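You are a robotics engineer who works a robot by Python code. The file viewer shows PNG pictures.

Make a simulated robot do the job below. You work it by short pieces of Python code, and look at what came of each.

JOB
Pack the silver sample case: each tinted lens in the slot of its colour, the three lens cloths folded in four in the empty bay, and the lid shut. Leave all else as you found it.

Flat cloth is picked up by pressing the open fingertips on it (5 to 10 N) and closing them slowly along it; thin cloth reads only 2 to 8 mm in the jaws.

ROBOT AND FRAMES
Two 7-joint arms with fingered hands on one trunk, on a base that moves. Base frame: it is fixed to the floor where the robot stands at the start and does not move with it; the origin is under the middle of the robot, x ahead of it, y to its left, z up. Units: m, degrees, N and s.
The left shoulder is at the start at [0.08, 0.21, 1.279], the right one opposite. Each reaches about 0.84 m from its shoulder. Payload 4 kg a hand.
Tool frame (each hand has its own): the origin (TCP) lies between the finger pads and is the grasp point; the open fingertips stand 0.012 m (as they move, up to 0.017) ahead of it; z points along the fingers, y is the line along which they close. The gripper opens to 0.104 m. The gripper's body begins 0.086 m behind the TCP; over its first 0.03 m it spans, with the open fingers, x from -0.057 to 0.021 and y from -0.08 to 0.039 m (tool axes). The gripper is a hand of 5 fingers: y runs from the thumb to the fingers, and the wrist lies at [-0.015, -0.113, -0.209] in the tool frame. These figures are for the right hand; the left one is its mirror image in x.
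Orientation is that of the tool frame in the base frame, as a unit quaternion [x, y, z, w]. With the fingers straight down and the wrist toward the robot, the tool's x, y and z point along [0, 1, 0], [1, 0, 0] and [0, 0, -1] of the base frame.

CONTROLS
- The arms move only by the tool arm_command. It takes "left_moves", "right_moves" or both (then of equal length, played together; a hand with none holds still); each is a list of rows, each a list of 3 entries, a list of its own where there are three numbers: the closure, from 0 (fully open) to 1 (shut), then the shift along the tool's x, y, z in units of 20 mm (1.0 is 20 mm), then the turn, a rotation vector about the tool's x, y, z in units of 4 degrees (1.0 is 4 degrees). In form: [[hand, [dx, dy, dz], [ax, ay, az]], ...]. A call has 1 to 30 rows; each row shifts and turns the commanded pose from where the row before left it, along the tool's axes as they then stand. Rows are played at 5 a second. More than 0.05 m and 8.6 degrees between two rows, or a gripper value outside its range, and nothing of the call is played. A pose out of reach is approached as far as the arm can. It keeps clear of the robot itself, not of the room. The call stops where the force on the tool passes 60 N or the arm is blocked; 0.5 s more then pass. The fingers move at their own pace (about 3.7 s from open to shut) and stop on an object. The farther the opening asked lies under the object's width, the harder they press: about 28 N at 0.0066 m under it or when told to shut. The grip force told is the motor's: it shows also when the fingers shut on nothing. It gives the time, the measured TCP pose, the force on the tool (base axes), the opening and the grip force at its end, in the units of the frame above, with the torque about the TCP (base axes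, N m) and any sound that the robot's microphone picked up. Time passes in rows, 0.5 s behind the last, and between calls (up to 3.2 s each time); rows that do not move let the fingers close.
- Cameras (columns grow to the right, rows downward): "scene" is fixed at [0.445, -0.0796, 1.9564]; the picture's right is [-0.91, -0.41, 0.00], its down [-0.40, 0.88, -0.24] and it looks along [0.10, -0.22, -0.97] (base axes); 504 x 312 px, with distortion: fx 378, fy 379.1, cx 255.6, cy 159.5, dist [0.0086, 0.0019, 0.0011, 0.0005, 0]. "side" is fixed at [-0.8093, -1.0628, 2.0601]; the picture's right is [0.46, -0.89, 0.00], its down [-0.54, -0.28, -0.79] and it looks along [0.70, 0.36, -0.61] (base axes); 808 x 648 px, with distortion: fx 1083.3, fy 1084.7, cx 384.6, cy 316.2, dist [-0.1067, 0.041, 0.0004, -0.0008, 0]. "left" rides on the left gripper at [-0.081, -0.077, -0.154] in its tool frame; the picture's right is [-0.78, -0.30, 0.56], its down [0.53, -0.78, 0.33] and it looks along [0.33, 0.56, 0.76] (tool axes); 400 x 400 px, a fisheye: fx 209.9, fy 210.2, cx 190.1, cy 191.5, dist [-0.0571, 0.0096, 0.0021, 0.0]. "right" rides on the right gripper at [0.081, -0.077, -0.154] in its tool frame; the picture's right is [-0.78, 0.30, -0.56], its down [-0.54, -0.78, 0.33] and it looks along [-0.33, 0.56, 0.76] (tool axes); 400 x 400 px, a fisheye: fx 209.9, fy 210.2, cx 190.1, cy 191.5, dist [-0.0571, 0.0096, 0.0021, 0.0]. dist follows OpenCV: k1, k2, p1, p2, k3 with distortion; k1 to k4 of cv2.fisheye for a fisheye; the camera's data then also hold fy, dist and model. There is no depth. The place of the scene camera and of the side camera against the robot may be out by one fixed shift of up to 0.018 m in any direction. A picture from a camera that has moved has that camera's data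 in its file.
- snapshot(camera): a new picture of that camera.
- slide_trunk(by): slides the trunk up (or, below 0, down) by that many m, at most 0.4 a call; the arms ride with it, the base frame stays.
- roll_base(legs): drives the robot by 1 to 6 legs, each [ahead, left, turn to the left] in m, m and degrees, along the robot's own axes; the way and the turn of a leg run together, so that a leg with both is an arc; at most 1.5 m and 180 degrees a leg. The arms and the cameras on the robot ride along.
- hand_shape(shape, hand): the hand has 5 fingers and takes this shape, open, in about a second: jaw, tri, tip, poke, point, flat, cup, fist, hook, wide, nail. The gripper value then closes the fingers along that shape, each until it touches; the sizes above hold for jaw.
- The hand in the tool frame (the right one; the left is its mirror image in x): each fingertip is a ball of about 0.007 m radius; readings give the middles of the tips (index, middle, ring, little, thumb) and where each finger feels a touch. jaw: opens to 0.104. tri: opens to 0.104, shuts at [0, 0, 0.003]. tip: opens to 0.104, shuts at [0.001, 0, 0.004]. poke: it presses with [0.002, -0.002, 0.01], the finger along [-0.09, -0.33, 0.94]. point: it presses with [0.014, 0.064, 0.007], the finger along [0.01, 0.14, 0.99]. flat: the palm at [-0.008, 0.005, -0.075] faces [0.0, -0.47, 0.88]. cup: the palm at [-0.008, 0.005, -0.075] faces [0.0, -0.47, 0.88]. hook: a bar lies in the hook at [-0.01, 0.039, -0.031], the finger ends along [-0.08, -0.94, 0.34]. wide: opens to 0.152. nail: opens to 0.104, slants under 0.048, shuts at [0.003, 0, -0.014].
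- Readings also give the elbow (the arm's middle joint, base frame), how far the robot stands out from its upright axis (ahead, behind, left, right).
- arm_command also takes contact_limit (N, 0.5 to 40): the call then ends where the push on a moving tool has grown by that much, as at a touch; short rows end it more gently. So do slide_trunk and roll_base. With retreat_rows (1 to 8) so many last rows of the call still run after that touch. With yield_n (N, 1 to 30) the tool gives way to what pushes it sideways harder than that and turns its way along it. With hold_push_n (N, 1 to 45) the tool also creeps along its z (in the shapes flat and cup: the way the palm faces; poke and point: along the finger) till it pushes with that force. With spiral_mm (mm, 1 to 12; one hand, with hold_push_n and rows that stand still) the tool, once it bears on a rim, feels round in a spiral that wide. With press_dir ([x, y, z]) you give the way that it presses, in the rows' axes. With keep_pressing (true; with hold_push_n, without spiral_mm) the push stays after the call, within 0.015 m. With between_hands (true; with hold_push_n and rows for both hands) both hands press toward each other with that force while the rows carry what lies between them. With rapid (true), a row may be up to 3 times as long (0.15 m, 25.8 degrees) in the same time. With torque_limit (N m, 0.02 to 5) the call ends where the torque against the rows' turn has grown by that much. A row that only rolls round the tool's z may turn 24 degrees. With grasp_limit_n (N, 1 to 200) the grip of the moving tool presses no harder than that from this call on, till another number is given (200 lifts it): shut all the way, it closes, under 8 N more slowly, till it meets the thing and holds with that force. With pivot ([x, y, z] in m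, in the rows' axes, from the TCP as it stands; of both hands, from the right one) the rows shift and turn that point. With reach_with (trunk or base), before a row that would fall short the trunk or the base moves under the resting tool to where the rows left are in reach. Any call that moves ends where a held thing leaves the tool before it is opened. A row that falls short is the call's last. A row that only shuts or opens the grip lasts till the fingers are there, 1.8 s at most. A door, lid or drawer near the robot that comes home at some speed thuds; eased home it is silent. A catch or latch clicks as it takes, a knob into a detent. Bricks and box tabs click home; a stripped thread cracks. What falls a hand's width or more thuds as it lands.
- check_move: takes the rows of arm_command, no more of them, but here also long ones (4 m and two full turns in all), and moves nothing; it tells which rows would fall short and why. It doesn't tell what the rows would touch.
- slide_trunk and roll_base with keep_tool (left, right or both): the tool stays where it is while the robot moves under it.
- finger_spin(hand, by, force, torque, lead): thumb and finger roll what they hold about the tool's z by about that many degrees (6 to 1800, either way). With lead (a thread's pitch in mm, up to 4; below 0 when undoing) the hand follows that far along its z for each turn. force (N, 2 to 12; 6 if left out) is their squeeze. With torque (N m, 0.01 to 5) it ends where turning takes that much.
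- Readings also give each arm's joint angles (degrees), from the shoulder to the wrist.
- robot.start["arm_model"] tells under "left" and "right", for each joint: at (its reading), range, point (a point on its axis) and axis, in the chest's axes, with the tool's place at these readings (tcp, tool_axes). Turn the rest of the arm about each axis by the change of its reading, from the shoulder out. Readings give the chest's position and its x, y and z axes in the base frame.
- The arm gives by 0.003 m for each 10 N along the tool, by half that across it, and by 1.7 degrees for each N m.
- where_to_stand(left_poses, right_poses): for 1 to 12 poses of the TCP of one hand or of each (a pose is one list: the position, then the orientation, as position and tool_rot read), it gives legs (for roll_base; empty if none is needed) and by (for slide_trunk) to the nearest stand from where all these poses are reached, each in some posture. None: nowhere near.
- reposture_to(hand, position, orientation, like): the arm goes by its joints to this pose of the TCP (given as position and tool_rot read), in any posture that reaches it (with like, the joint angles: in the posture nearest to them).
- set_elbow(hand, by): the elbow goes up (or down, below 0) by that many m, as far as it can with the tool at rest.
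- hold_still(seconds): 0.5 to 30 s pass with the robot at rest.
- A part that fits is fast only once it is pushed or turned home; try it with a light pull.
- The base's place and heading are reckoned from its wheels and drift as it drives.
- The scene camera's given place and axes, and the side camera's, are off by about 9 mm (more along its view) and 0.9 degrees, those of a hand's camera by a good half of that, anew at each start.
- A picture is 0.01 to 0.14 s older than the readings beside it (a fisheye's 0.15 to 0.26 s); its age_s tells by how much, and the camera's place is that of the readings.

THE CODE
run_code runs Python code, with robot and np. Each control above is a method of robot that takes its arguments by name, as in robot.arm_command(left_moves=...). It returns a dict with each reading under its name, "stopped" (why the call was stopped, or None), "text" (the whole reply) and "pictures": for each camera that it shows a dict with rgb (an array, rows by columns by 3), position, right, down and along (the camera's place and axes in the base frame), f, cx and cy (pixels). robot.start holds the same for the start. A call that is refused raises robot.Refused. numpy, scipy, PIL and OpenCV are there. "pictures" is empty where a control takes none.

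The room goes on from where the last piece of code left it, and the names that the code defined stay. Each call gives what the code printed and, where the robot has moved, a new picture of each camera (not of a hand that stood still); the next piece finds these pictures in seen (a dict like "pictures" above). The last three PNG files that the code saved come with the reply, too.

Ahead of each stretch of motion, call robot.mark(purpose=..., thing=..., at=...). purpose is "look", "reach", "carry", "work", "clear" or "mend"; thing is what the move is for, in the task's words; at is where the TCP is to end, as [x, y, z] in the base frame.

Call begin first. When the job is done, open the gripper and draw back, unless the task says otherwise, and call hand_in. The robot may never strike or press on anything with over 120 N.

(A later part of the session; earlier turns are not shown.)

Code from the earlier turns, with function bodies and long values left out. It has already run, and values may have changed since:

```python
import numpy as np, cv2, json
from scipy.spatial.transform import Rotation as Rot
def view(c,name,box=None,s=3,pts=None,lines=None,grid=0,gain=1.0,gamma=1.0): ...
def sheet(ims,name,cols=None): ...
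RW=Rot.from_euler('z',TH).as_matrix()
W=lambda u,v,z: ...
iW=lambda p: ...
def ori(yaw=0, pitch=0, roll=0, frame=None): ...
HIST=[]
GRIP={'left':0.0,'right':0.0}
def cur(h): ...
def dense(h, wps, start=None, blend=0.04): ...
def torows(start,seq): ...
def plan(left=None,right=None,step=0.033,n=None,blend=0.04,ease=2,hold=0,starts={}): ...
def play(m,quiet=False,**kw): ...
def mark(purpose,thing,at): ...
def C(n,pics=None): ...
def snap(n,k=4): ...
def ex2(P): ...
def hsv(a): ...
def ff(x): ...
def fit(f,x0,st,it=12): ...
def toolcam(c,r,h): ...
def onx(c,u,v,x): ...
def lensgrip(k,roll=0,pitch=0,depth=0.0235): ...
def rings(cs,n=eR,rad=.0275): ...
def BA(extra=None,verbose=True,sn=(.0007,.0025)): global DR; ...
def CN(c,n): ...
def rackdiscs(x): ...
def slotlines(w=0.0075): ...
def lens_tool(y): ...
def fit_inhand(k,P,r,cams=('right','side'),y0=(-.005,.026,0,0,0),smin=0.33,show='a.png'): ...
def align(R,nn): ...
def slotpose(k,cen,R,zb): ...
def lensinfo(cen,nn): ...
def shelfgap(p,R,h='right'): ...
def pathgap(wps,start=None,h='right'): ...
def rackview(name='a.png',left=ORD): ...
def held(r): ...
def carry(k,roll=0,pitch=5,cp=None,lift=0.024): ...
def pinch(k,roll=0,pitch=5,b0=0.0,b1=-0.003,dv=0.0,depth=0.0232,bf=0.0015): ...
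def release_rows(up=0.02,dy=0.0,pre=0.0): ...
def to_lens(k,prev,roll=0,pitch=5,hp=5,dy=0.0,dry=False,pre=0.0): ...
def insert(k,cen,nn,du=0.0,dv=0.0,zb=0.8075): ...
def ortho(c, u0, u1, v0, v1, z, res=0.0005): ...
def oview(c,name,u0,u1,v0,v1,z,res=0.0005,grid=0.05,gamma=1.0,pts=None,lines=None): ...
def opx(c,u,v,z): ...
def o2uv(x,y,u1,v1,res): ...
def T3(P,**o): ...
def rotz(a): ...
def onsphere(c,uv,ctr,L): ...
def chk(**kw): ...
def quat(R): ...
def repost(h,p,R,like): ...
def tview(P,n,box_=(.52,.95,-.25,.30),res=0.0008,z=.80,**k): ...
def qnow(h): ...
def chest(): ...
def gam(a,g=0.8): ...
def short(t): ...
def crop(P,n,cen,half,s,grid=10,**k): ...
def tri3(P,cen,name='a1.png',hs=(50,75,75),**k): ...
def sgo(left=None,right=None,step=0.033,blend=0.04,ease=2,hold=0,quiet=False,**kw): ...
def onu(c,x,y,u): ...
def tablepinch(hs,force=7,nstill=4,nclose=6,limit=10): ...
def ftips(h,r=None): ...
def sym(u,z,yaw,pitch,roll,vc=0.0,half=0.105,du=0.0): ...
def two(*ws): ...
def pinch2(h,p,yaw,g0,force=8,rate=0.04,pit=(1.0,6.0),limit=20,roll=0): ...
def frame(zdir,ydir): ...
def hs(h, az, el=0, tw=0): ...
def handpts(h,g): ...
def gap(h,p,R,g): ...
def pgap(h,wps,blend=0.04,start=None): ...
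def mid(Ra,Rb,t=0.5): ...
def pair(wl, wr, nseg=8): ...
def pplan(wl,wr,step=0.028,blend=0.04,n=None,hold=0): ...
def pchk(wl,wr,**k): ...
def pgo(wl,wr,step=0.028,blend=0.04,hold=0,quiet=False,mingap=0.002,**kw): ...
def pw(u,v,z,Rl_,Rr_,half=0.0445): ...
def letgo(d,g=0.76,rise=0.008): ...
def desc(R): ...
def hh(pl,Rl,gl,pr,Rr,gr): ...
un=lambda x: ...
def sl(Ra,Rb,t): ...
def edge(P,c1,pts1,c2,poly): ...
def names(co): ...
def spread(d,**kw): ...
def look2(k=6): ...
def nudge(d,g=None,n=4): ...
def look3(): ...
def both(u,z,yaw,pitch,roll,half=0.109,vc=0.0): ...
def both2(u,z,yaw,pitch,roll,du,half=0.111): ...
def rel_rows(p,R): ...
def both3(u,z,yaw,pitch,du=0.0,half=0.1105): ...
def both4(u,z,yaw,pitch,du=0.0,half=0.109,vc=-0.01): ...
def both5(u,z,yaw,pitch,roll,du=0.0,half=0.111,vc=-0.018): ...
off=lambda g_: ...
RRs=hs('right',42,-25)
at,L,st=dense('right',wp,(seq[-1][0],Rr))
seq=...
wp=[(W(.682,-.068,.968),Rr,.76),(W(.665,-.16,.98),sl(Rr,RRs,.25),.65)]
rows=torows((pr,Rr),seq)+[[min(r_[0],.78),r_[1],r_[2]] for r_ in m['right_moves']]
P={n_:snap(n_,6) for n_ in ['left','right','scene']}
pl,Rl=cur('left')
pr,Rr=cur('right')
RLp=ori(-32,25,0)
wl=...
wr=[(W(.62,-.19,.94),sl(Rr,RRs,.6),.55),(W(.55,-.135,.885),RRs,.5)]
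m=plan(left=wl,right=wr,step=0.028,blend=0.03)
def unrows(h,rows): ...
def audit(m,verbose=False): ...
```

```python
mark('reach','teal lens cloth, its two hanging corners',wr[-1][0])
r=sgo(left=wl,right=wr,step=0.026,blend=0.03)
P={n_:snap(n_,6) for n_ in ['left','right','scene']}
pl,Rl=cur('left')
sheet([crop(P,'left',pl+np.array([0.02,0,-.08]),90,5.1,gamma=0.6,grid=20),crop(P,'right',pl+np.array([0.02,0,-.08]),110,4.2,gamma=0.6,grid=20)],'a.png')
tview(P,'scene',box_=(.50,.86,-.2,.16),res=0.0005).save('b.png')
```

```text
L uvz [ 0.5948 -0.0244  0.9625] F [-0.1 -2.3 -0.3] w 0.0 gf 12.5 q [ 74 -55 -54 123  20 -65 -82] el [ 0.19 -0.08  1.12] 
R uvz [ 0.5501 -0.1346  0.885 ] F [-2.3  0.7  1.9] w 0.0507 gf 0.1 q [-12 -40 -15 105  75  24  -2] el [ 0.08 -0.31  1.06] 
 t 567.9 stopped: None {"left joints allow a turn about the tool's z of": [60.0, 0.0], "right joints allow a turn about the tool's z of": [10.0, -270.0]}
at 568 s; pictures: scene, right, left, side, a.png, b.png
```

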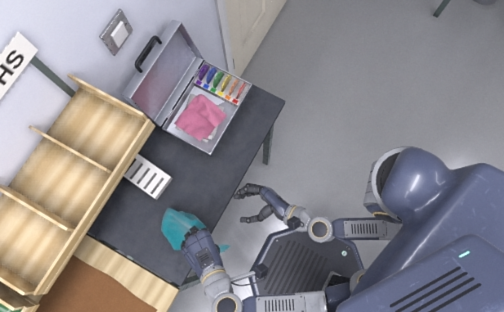

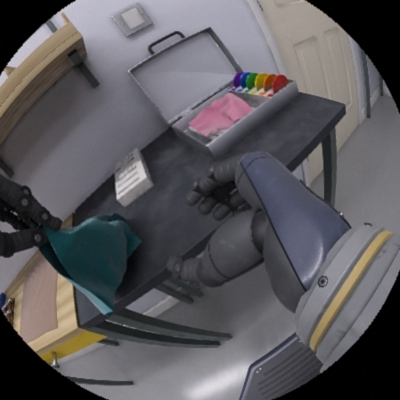

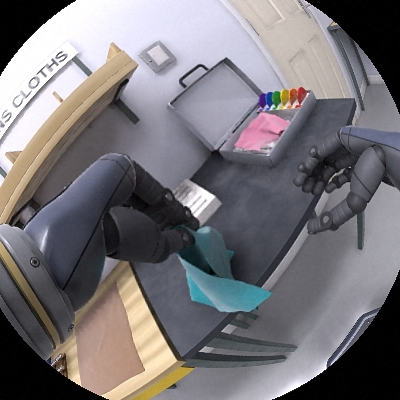

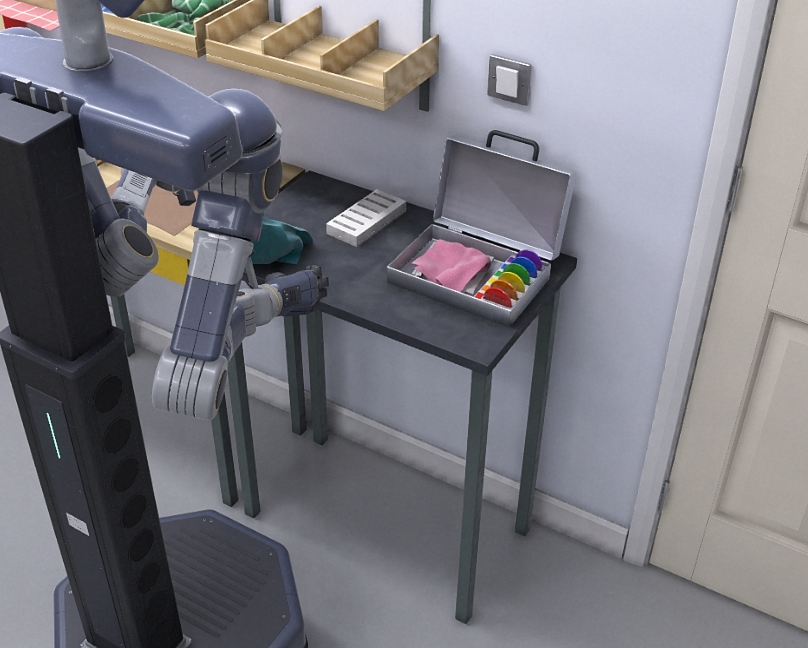

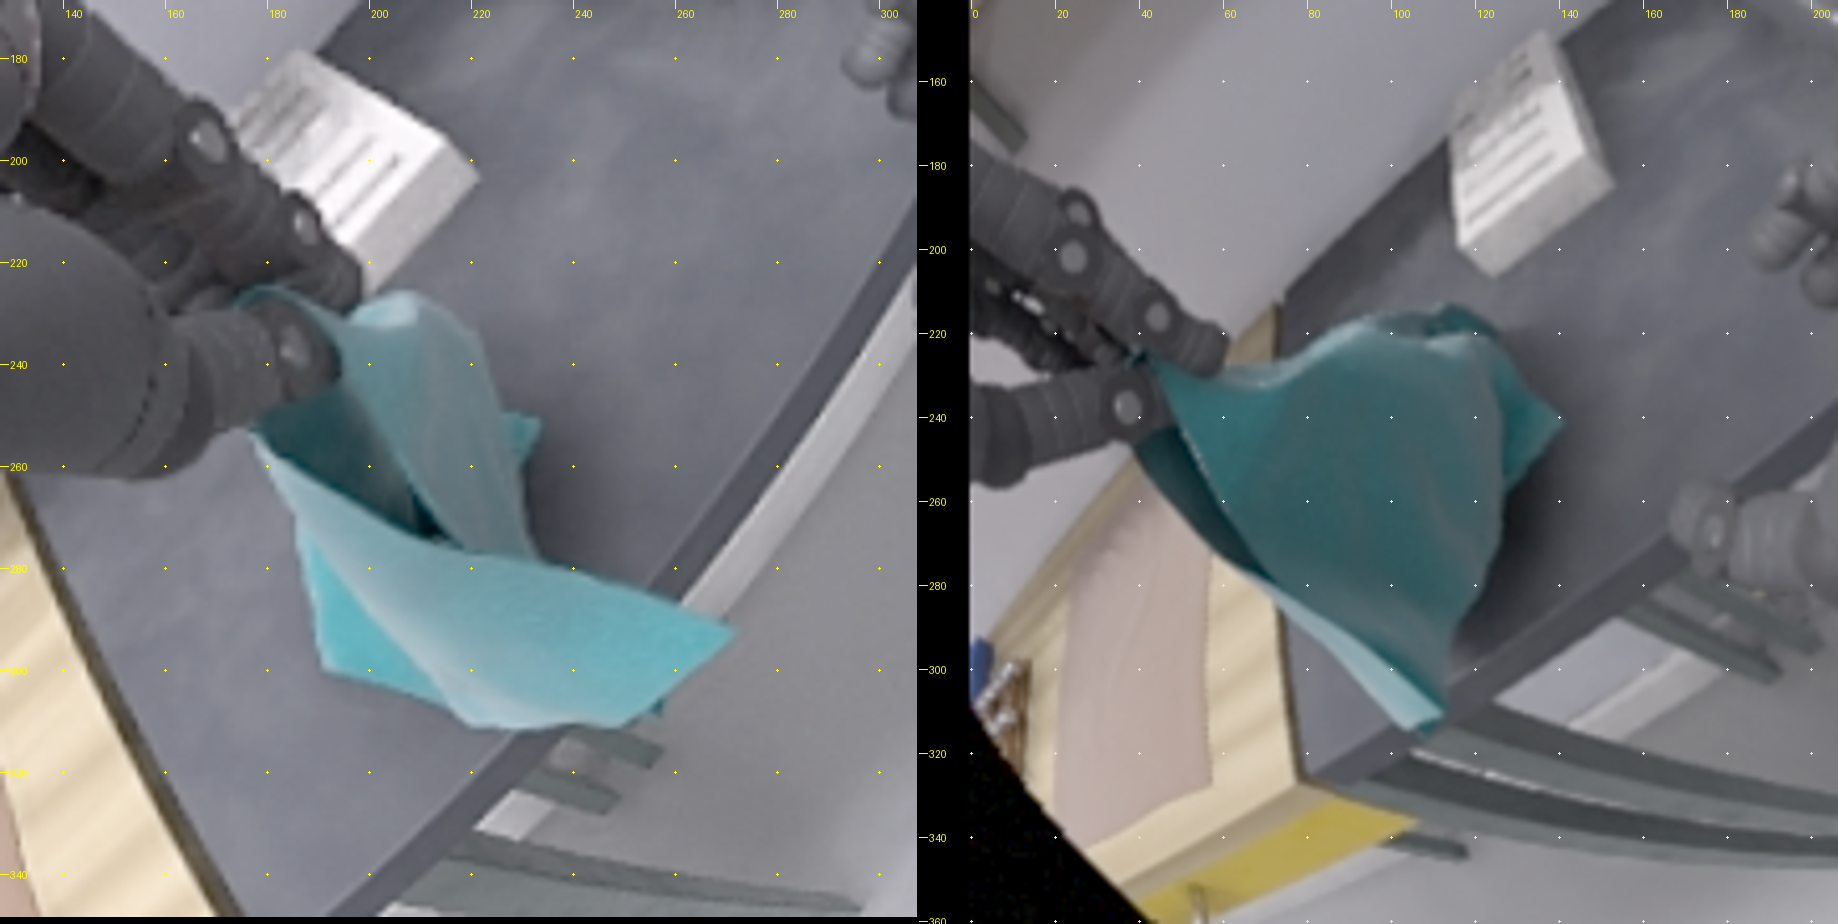

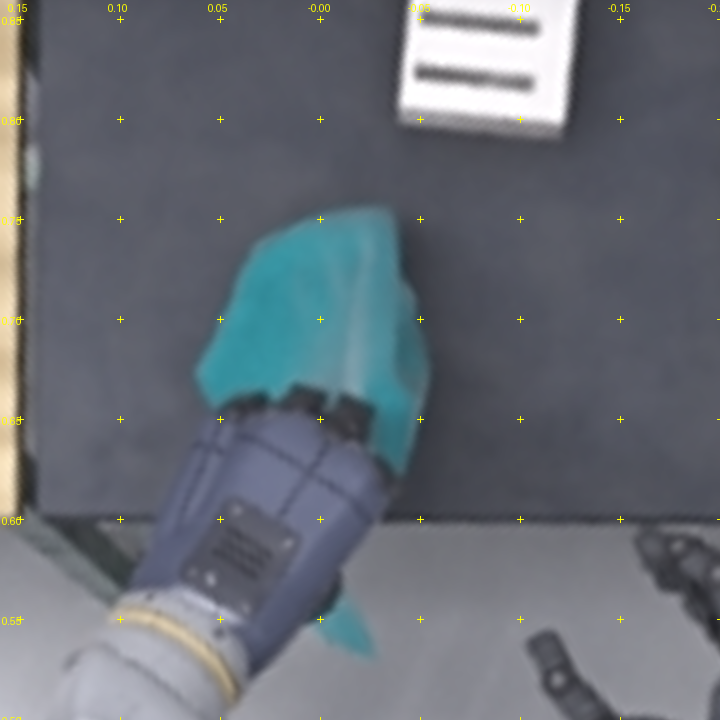

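```python
P={n_:snap(n_,12) for n_ in ['left','right','scene','side']}
sheet([view(C('left',P),None,box=(200,255,280,335),s=11,grid=10,gamma=0.7),view(C('right',P),None,box=(60,255,140,335),s=11,grid=10,gamma=0.55)],'a.png')
sheet([view(C('scene',P),None,box=(200,225,250,275),s=16,grid=10,gamma=0.7),view(C('side',P),None,box=(220,205,320,305),s=8,grid=10,gamma=0.6)],'b.png')
```

```text
at 568 s; pictures: a.png, b.png
```

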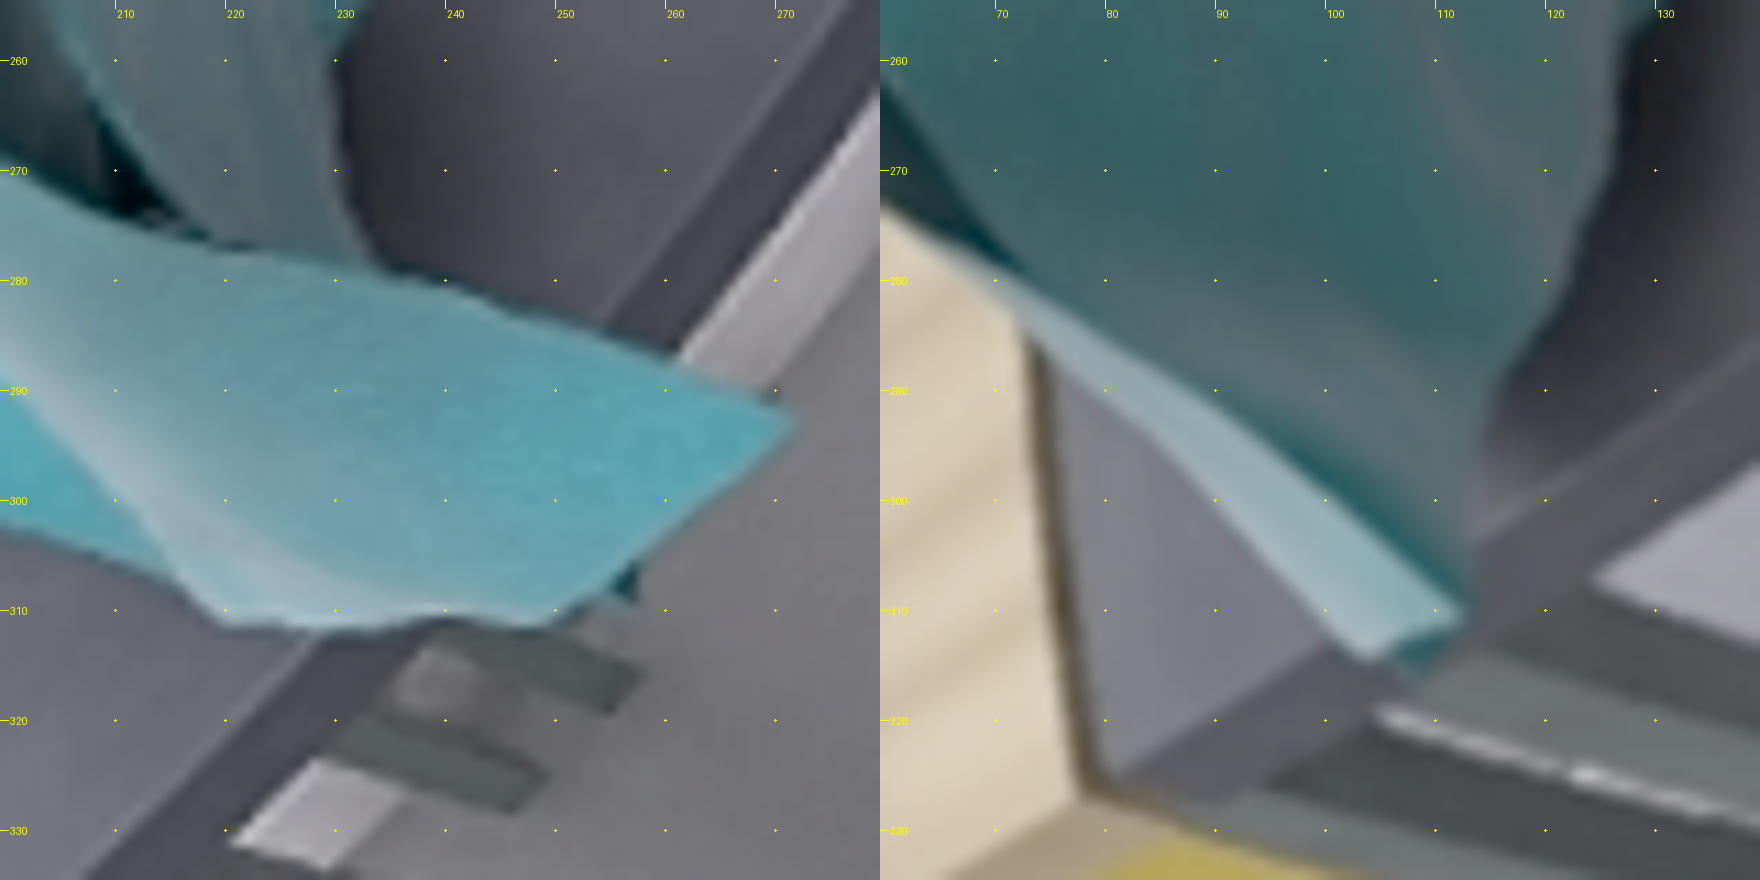

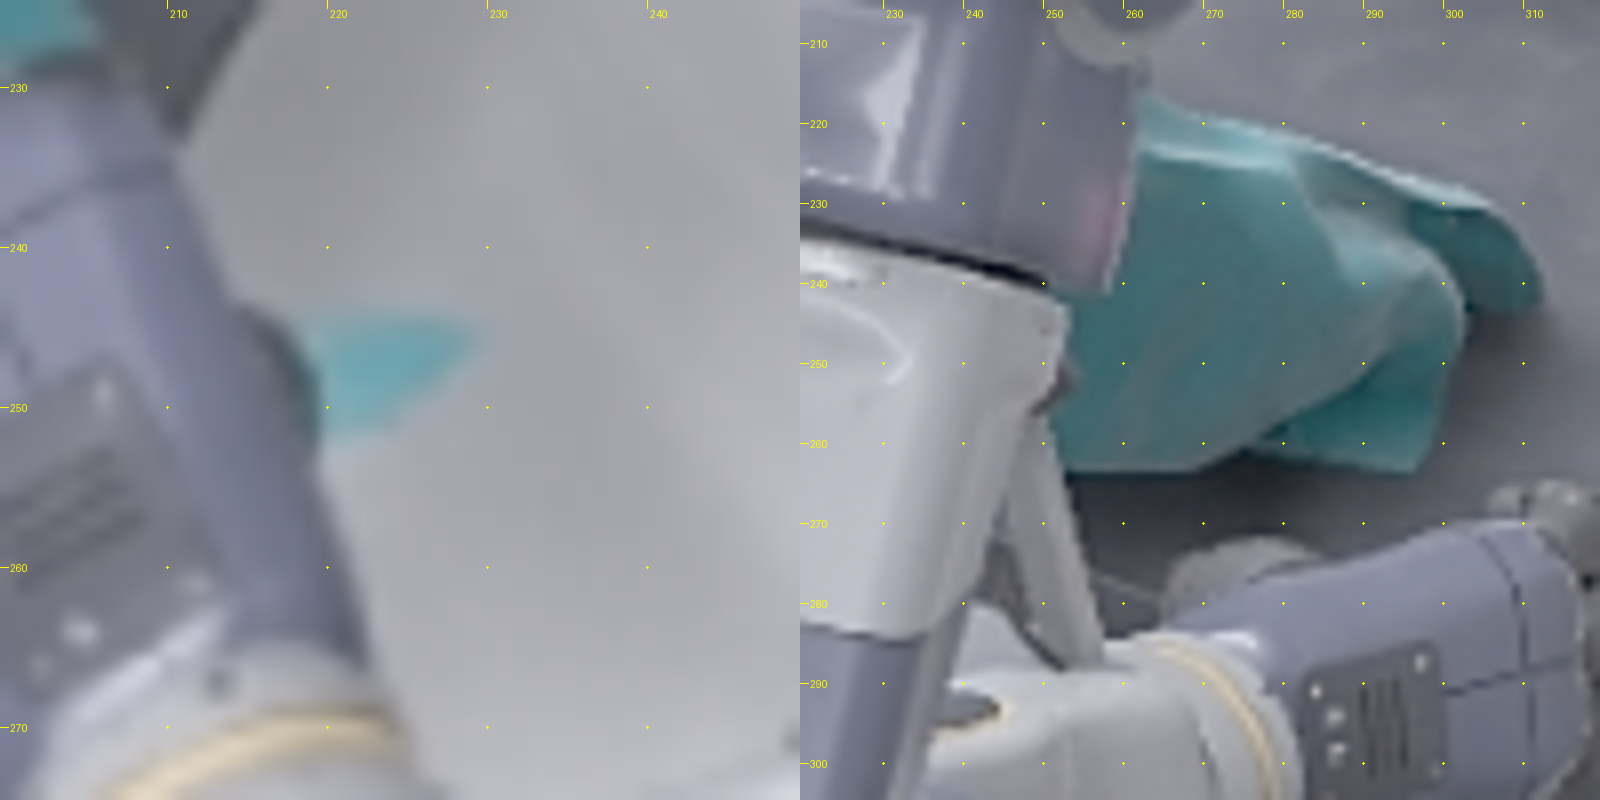

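```python
TL,e=T3(P,left=(272,293),right=(112.3,310.5)); print('TL',np.round(TL,4),e)
print(T3(P,left=(272,293),scene=(230,245.5)))
TR,e=T3(P,left=(257.3,309.3),right=(108.5,316.5)); print('TR',np.round(TR,4),e)
pl,Rl=cur('left'); print(np.linalg.norm(TL-iW(pl)),np.linalg.norm(TR-iW(pl)),np.linalg.norm(TL-TR))
print('BR',T3(P,left=(233.5,251),right=(141,241),side=(297,263.5)))
print('side TL',T3(P,left=(249,311),right=(103.5,314.5)))
```

```text
TL [ 0.5255 -0.0277  0.8847] [0.0016 0.0016]
(array([ 0.524 , -0.028 ,  0.8913]), array([0., 0.]))
TR [ 0.5338 -0.0059  0.869 ] [0.002 0.002]
0.10425632974806592 0.1131414261550889 0.028113123928998382
BR (array([ 0.6798, -0.0489,  0.7973]), array([0.0017, 0.0017, 0.0004]))
side TL (array([0.5398, 0.001 , 0.8693]), array([0.0022, 0.0022]))
at 568 s; pictures: none, as the robot has not moved
```

```python
print('TL top edge')
E1=edge(P,'left',[(260,287),(250,284),(240,281),(230,278.5),(218,276.5),(208,273),(198,268),(188,262)],'right',[(112.3,310.5),(100,299.5),(90,291.5),(80,284.5),(72,279),(60,272),(50,260),(40,248)])
print('TL side edge')
E2=edge(P,'left',[(265,298),(257,305),(249,311)],'right',[(112.3,310.5),(107,312.5),(103.5,314.5),(101,313)])
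print('TL ridge silhouette')
print('TR top edge')
E3=edge(P,'left',[(216,274),(211,266),(205,256),(199,244)],'right',[(75,282),(68,273),(60,262),(54,251),(48,241),(42,229)])
print('TR side edge')
E4=edge(P,'right',[(112.5,303),(114,292),(120,283),(124,274),(127,258)],'side',[(240,262),(252,263.5),(268,263.5),(278,259.5),(290,253),(298,247),(302,243)])
```

```text
TL top edge
(260, 287) [ 98. 298.] [ 0.5345 -0.026   0.8989] [0. 0.]
(250, 284) [ 90. 292.] [ 0.5414 -0.0227  0.9053] [0. 0.]
(240, 281) [ 81. 286.] [ 0.547  -0.0195  0.9132] [0. 0.]
(230, 278.5) [ 73. 280.] [ 0.5524 -0.0159  0.9203] [0. 0.]
(218, 276.5) [ 64. 275.] [ 0.558  -0.0109  0.9283] [0. 0.]
(208, 273) [ 57. 269.] [ 0.5632 -0.008   0.9355] [0.0001 0.0001]
(198, 268) [ 51. 262.] [ 0.5701 -0.0059  0.942 ] [0.0001 0.0001]
(188, 262) [ 45. 254.] [ 0.5763 -0.0044  0.9501] [0. 0.]
TL side edge
(265, 298) [112. 310.] [ 0.5324 -0.0199  0.8758] [0.0017 0.0017]
(257, 305) [112. 310.] [ 0.5415 -0.0089  0.8632] [0.0012 0.0012]
(249, 311) [112. 310.] [0.5516 0.0031 0.8495] [0.0009 0.0009]
TL ridge silhouette
TR top edge
(216, 274) [ 67. 271.] [ 0.5643 -0.0112  0.9255] [0. 0.]
(211, 266) [ 61. 263.] [ 0.5668 -0.0143  0.9348] [0. 0.]
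(205, 256) [ 56. 254.] [ 0.5709 -0.018   0.9445] [0. 0.]
(199, 244) [ 49. 243.] [ 0.5738 -0.0228  0.956 ] [0. 0.]
TR side edge
(112.5, 303) [241. 262.] [ 0.5355 -0.0263  0.8795] [0. 0.]
(114, 292) [246. 263.] [0.5841 0.0018 0.8379] [0. 0.]
(120, 283) [254. 264.] [ 0.5937 -0.0104  0.835 ] [0.0001 0.0001]
(124, 274) [262. 264.] [ 0.6135 -0.0141  0.8242] [0. 0.]
(127, 258) [276. 260.] [ 0.6481 -0.0211  0.8135] [0. 0.]
at 568 s; pictures: none, as the robot has not moved
```

```python
pl,Rl=cur('left'); pr,Rr=cur('right')
for sh in (0,0.08,0.14,0.2):
    for az,el in ((10,-25),(25,-25),(40,-25),(10,-10),(25,-10)):
        RR=hs('right',az,el); pR=W(.55+sh,-.01,.86)
        t=robot.check_move(**plan(right=[(pR-RR[:,2]*0.04,RR,.5),(pR,RR,.5)]))['text']
        print(sh,az,el,short(t),hh(W(.595,-.025,.945),ori(-32,30,0),1,W(.55,-.01,.86),RR,.5))
w=robot.where_to_stand(left_poses=[list(W(.595,-.025,.945))+list(Rot.from_matrix(ori(-32,30,0)).as_quat())],right_poses=[list(W(.55,-.01,.86))+list(Rot.from_matrix(hs('right',20,-20)).as_quat())])
print(w['text'])
```

```text
0 10 -25 OK (0.0029, 21, 23)
0 25 -25 OK (0.0034, 23, 23)
0 40 -25 OK (-0.0073, 23, 23)
0 10 -10 OK (0.0427, 22, 23)
0 25 -10 OK (0.0346, 23, 23)
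0.08 10 -25 OK (0.0029, 21, 23)
0.08 25 -25 OK (0.0034, 23, 23)
0.08 40 -25 OK (-0.0073, 23, 23)
0.08 10 -10 OK (0.0427, 22, 23)
0.08 25 -10 OK (0.0346, 23, 23)
0.14 10 -25 OK (0.0029, 21, 23)
0.14 25 -25 OK (0.0034, 23, 23)
0.14 40 -25 OK (-0.0073, 23, 23)
0.14 10 -10 OK (0.0427, 22, 23)
0.14 25 -10 OK (0.0346, 23, 23)
0.2 10 -25 OK (0.0029, 21, 23)
0.2 25 -25 OK (0.0034, 23, 23)
0.2 40 -25 OK (-0.0073, 23, 23)
0.2 10 -10 OK (0.0427, 22, 23)
0.2 25 -10 OK (0.0346, 23, 23)
legs: []
by: 0.0
at 568 s; pictures: scene, side
```

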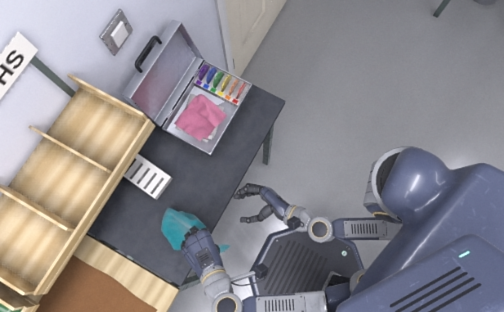

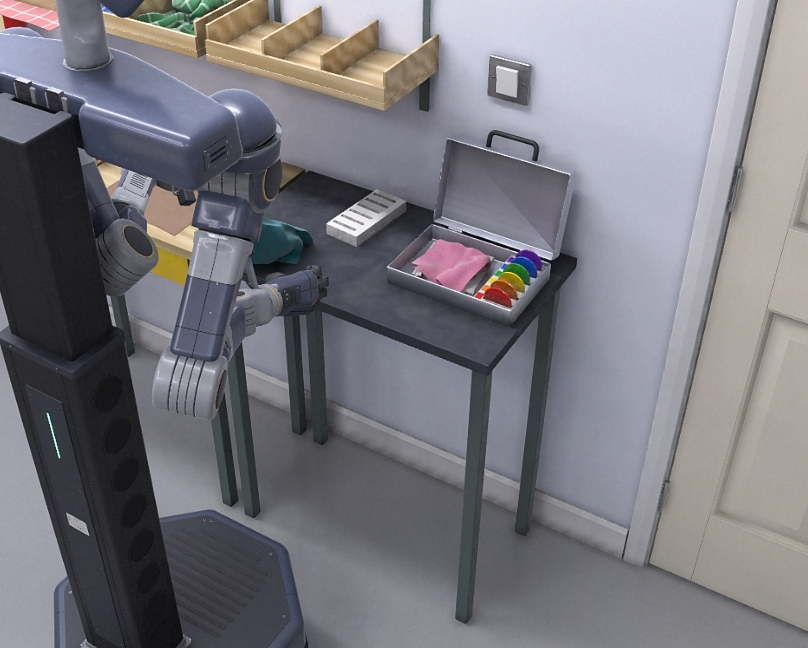

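```python
for r_ in HIST[-60::4]:
    if 'left_joint angles' in r_: print(r_.get('clock'),np.round(iW(np.array(r_['left_position'])),3),np.round(r_['left_joint angles']),np.round(r_['left_elbow'],2),r_.get('robot x, y, heading'))
print([ (j['range']) for j in robot.start['arm_model']['left']['joints']] if 'joints' in robot.start['arm_model']['left'] else robot.start['arm_model']['left'])
for u,z,yl,pt in ((.595,.935,-32,25),(.58,.935,-32,25),(.595,.935,-32,40),(.595,.935,-15,35),(.595,.94,-45,40),(.62,.94,-20,45)):
    print(u,z,yl,pt,short(robot.check_move(**plan(left=[(W(u,-.025,z),ori(yl,pt,0),1)]))['text']))
```

```text
352.2 [0.703 0.141 1.215] [ 56.  19. -50. 133.  16. -63.  88.] [0.33 0.22 0.99] [0.1973, -0.0661, -4.3]
361.3 [0.755 0.061 1.222] [ 39.  20. -50. 121.   4. -43. 102.] [0.35 0.2  0.99] [0.1973, -0.0661, -4.3]
381.5 [0.851 0.112 0.826] [ 16.  64. -83.  26.  85. -49.  -2.] [0.55 0.21 1.15] [0.1973, -0.0661, -4.3]
392.9 [0.769 0.219 0.901] [ 45.  58. -65.  37. 108. -76. -72.] [0.46 0.31 1.11] [0.1973, -0.0661, -4.3]
405.8 [0.769 0.219 0.9  ] [ 45.  57. -65.  37. 108. -76. -72.] [0.46 0.31 1.11] [0.1973, -0.0661, -4.3]
417.9 [0.698 0.286 1.245] [ 78.  35. -40. 121.  56. -63.  72.] [0.32 0.29 1.02] [0.1973, -0.0661, -4.3]
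430.2 [0.771 0.168 1.306] [-27.  18.  33. 109. -14.   5.  54.] [0.35 0.09 0.99] [0.1973, -0.0661, -4.3]
449.9 [0.575 0.104 1.07 ] [ 98.   6. -78. 139.  45. -90. -14.] [0.27 0.16 0.98] [0.1973, -0.0661, -4.3]
461.4 [0.611 0.095 0.837] [  88.  -11.  -39.   61.   95.  -93. -128.] [0.27 0.06 0.99] [0.1973, -0.0661, -4.3]
487.3 [0.809 0.11  0.883] [ 41.  38. -54.  63.  70. -48. -24.] [0.42 0.25 1.04] [0.1973, -0.0661, -4.3]
507.4 [0.6   0.226 0.95 ] [  79.   13.  -36.   91.   79. -100.  -72.] [0.29 0.19 0.98] [0.1973, -0.0661, -4.3]
521.7 [0.607 0.093 0.837] [  81.  -11.  -34.   61.   96.  -92. -129.] [0.26 0.06 0.99] [0.1973, -0.0661, -4.3]
529.0 [0.69  0.099 0.893] [  74.   -8.  -46.   84.   84.  -64. -100.] [0.26 0.09 0.98] [0.1973, -0.0661, -4.3]
541.8 [0.6   0.225 0.95 ] [  76.   13.  -32.   91.   78. -100.  -72.] [0.29 0.19 0.98] [0.1973, -0.0661, -4.3]
556.3 [ 0.641 -0.045  0.939] [  89.  -51.  -32.   75.   97.  -87. -155.] [ 0.25 -0.1   1.1 ] [0.1973, -0.0661, -4.3]
{'at': [-27.4, 35.6, -9.83, 99.68, -16.02, -103.78, 28.79], 'range': [[-107.0, 107.0], [-66.0, 124.0], [-147.0, 147.0], [2.0, 147.0], [-164.0, 164.0], [-115.0, 115.0], [-172.0, 172.0]], 'point': [[0.0775, 0.2114, 0.07], [0.0777, 0.2114, 0.0], [0.1243, 0.1872, -0.0731], [0.2205, 0.1412, -0.2551], [0.2596, 0.1034, -0.1734], [0.3688, 0.0081, -0.0299], [0.411, 0.0081, -0.0857]], 'axis': [[-0.0018, 0.0011, 1.0], [-0.4601, -0.8878, 0.0001], [-0.5183, 0.2687, 0.8119], [-0.5765, -0.811, -0.0996], [-0.5355, 0.4671, -0.7036], [-0.3838, -0.8767, -0.2899], [-0.6031, 0.0002, 0.7977]], 'slides': [False, False, False, False, False, False, False], 'tcp': [0.4826, -0.007, -0.2389], 'tool_axes': [[-0.0005, 1.0, -0.0006], [1.0, 0.0005, 0.0016], [0.0016, -0.0006, -1.0]]}
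0.595 0.935 -32 25 OK
0.58 0.935 -32 25 OK
0.595 0.935 -32 40 OK
0.595 0.935 -15 35 no(3.. 4|row 3: the arm would meet the robot's body)
0.595 0.94 -45 40 OK
0.62 0.94 -20 45 OK
at 568 s; pictures: scene, side
```

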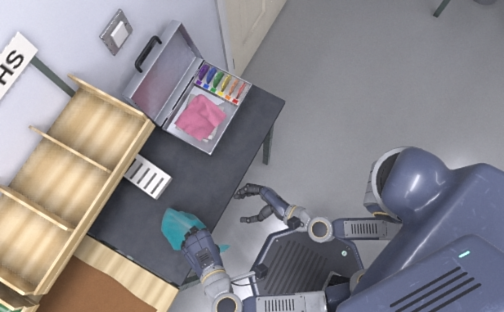

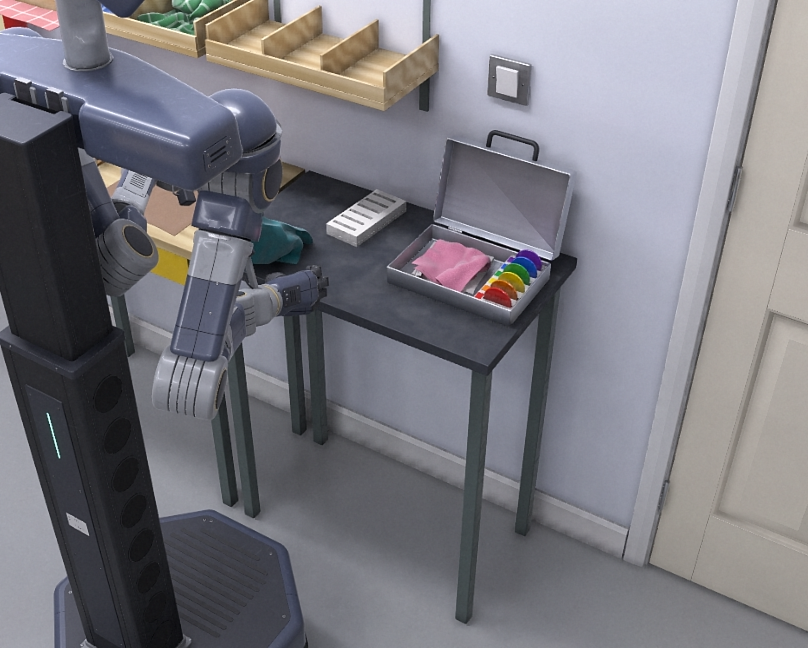

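```python
pL=W(.585,-.025,.935); RL=ori(-32,32,0)
mark('carry','teal lens cloth, corners brought together',pL)
r=sgo(left=[(pL,RL,1)],step=0.015)
def look4(k=8,cen=None):
    P={n_:snap(n_,k) for n_ in ['left','right','scene','side']}
    pl,Rl=cur('left'); c_=pl+RW@np.array([-.02,0.01,-.07]) if cen is None else cen
    sheet([crop(P,'left',c_,60,7.5,gamma=0.65),crop(P,'right',c_,70,6.4,gamma=0.55)],'a.png')
    return P
P=look4()
```

```text
L uvz [ 0.5856 -0.0256  0.9355] F [-0.7 -3.3 -1.3] w 0.0 gf 11.7 q [  75  -57  -40  118   40  -66 -101] el [ 0.2  -0.09  1.13] 
 t 570.4 stopped: None {"left joints allow a turn about the tool's z of": [80.0, -10.0]}
at 571 s; pictures: scene, left, side, a.png
```

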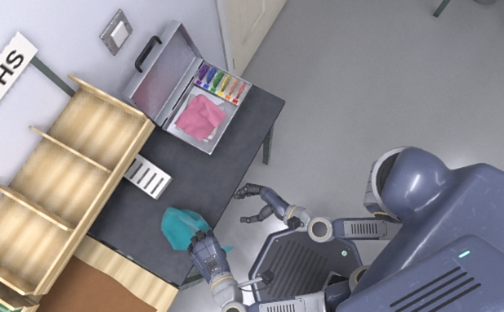

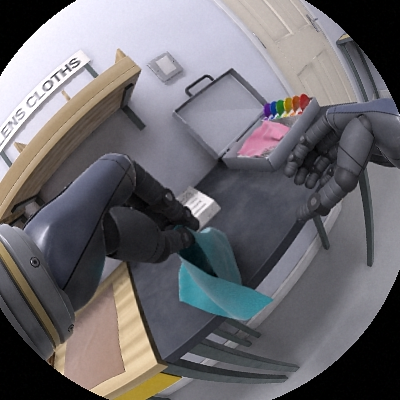

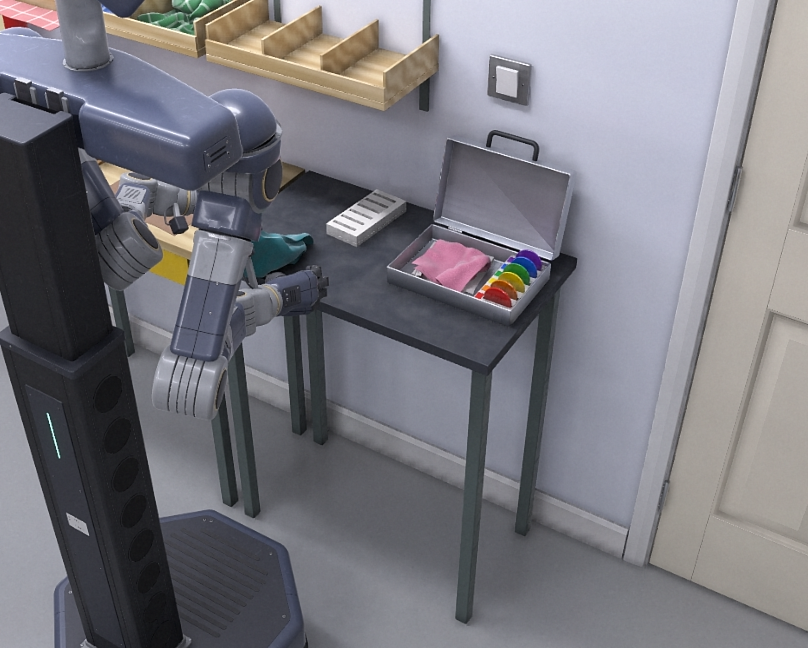

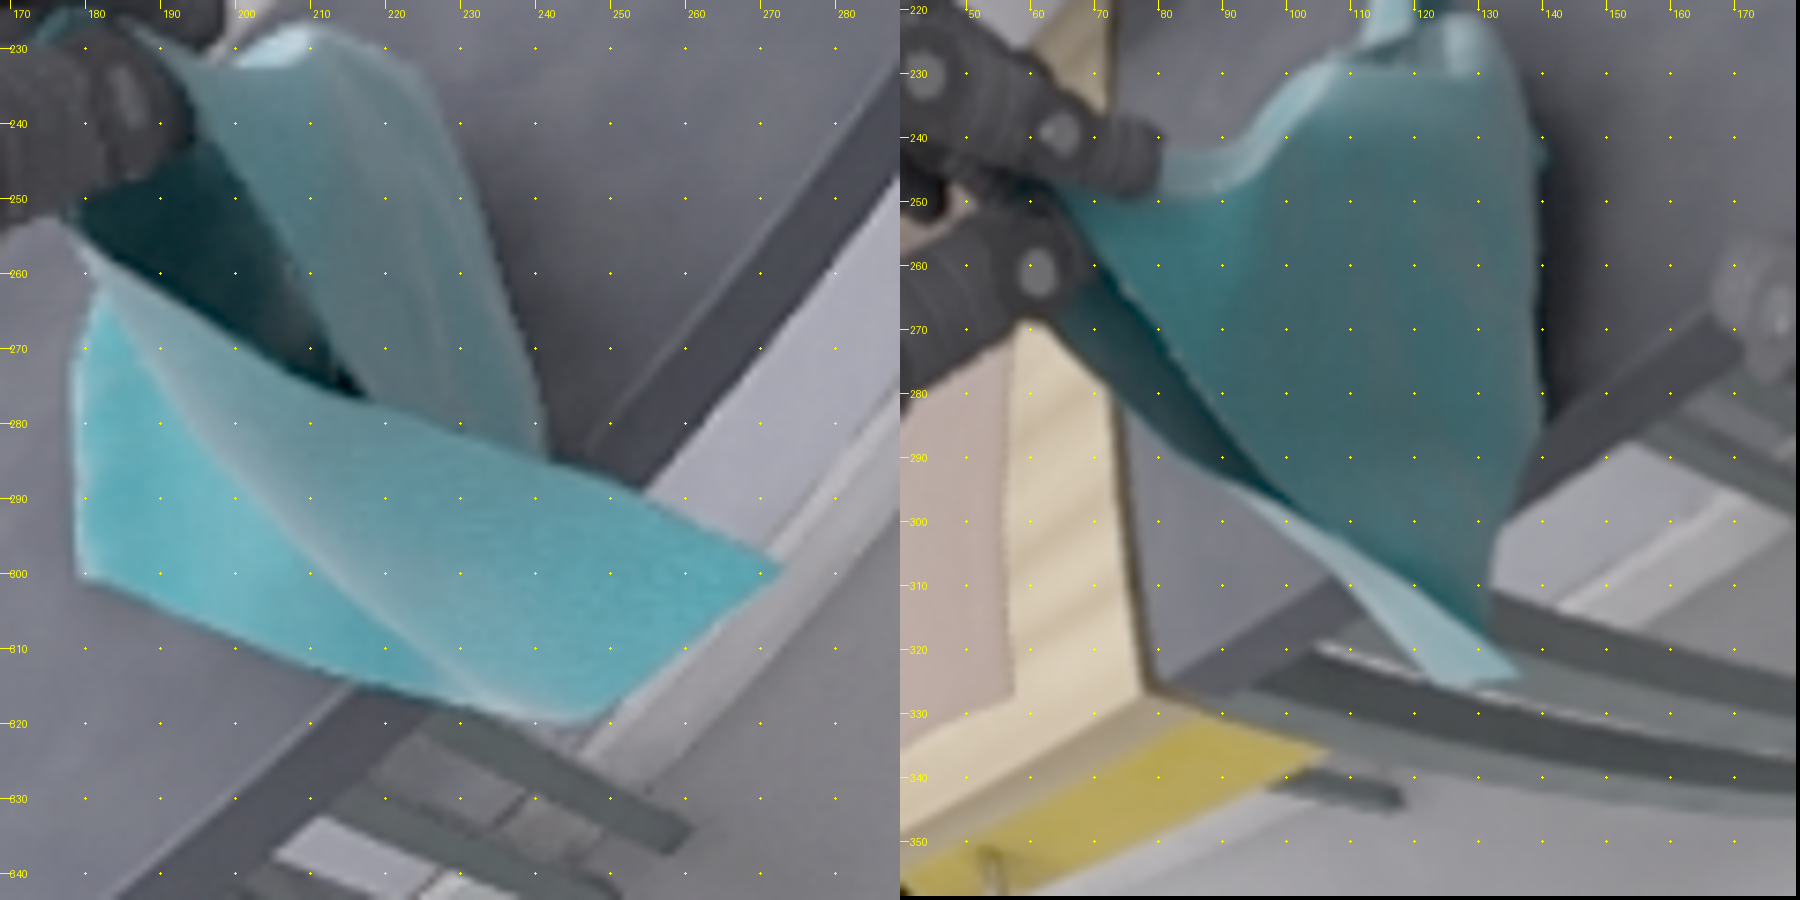

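```python
TL,e=T3(P,left=(273,299.5),right=(136.5,324)); print('TL',np.round(TL,4),e)
print('bend',T3(P,left=(248,319.5),right=(123.5,325.5)))
E3=edge(P,'left',[(216,275),(211,266),(205,255),(199,244)],'right',[(102,300),(94,291),(85,279),(78,267),(70,257),(64,248)])
for u,z,yl,pt in ((.585,.945,-32,62),(.60,.95,-32,70),(.60,.95,-45,65),(.60,.95,-20,65)):
    pL=W(u,-.025,z); RL=ori(yl,pt,0)
    print(u,z,yl,pt,short(robot.check_move(**plan(left=[(pL,RL,1)]))['text']),hh(pL,RL,1,*cur('right'),.5))
    for az,el in ((10,0),(25,0),(25,15),(25,30),(10,30),(40,15)):
        RR=hs('right',az,el); pR=W(u-.03,-.02,z-.105)
        print('     ',az,el,hh(pL,RL,1,pR,RR,.5),gap('right',pR,RR,.5))
```

```text
TL [ 0.5157 -0.0297  0.8564] [0.0022 0.0022]
bend (array([ 0.5306, -0.0004,  0.8423]), array([0.002, 0.002]))
(216, 275) [ 91. 286.] [ 0.5577 -0.0141  0.8956] [0. 0.]
(211, 266) [ 85. 280.] [ 0.5606 -0.0172  0.9048] [0. 0.]
(205, 255) [ 80. 270.] [ 0.5654 -0.0209  0.9144] [0. 0.]
(199, 244) [ 74. 262.] [ 0.5685 -0.0244  0.9249] [0. 0.]
0.585 0.945 -32 62 OK (0.0977, 17, 16)
      10 0 (-0.0072, 23, 23) (0.0347, 'table', 8)
      25 0 (-0.0162, 23, 23) (0.0271, 'table', 8)
      25 15 (0.0285, 23, 23) (0.0217, 'table', 8)
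      25 30 (0.0721, 23, 23) (0.0163, 'table', 12)
      10 30 (0.0656, 22, 23) (0.0239, 'table', 12)
      40 15 (0.0501, 23, 23) (0.0166, 'table', 8)
0.6 0.95 -32 70 OK (0.1033, 17, 16)
      10 0 (-0.0168, 23, 23) (0.0238, 'table', 8)
      25 0 (-0.0308, 23, 23) (0.0179, 'table', 8)
      25 15 (0.008, 23, 23) (0.0122, 'table', 12)
      25 30 (0.0498, 23, 23) (0.0016, 'table', 12)
      10 30 (0.0413, 22, 23) (0.009, 'table', 12)
      40 15 (0.0346, 23, 23) (0.0045, 'table', 12)
0.6 0.95 -45 65 OK (0.1088, 16, 16)
      10 0 (-0.0229, 23, 23) (0.0238, 'table', 8)
      25 0 (0.0125, 23, 23) (0.0179, 'table', 8)
      25 15 (0.0449, 23, 23) (0.0122, 'table', 12)
      25 30 (0.0721, 18, 16) (0.0016, 'table', 12)
      10 30 (0.0638, 23, 23) (0.009, 'table', 12)
      40 15 (0.0734, 18, 16) (0.0045, 'table', 12)
0.6 0.95 -20 65 OK (0.0706, 23, 21)
      10 0 (-0.029, 22, 23) (0.0238, 'table', 8)
      25 0 (-0.0145, 23, 23) (0.0179, 'table', 8)
      25 15 (0.0205, 23, 23) (0.0122, 'table', 12)
      25 30 (0.0586, 22, 23) (0.0016, 'table', 12)
      10 30 (0.0305, 22, 23) (0.009, 'table', 12)
      40 15 (0.0208, 23, 23) (0.0045, 'table', 12)
at 571 s; pictures: scene, side
```

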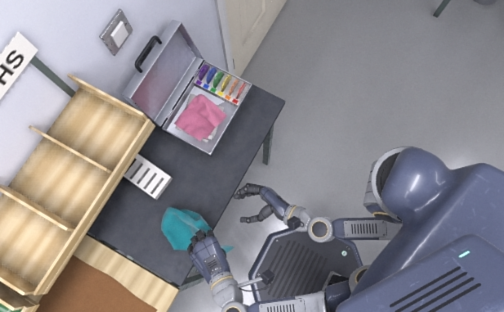

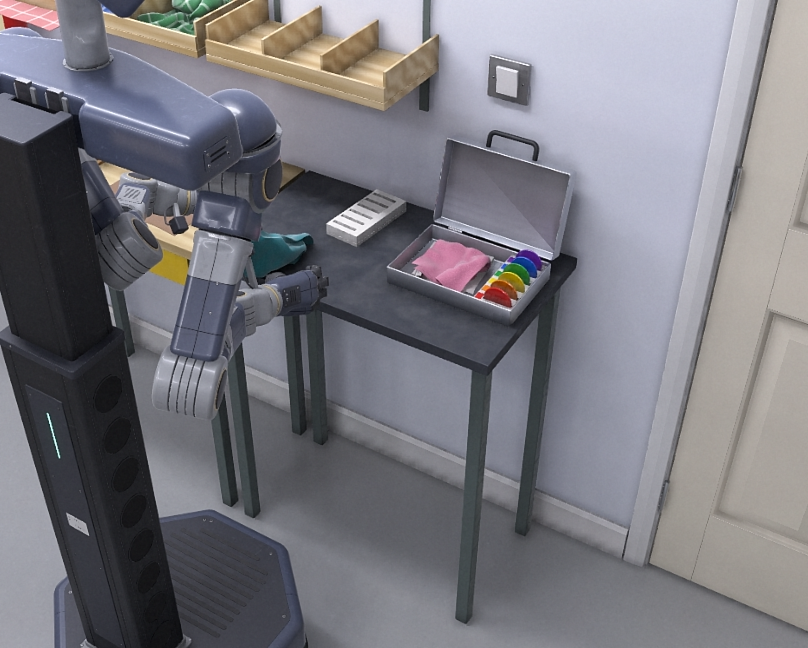

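```python
pL=W(.59,-.025,.942); RL=ori(-32,66,0)
mark('carry','teal lens cloth, corners brought together',pL)
r=sgo(left=[(pL,RL,1)],step=0.025)
P=look4()
tview(P,'scene',box_=(.46,.82,-.2,.16),res=0.0005).save('b.png')
```

```text
L uvz [ 0.5901 -0.0244  0.9417] F [-1.2 -2.7 -0.7] w 0.0 gf 12.6 q [  76  -46  -27   94   86  -85 -129] el [ 0.21 -0.06  1.08] 
 t 572.5 stopped: None {"left joints allow a turn about the tool's z of": [140.0, -50.0]}
at 574 s; pictures: scene, left, side, a.png, b.png
```

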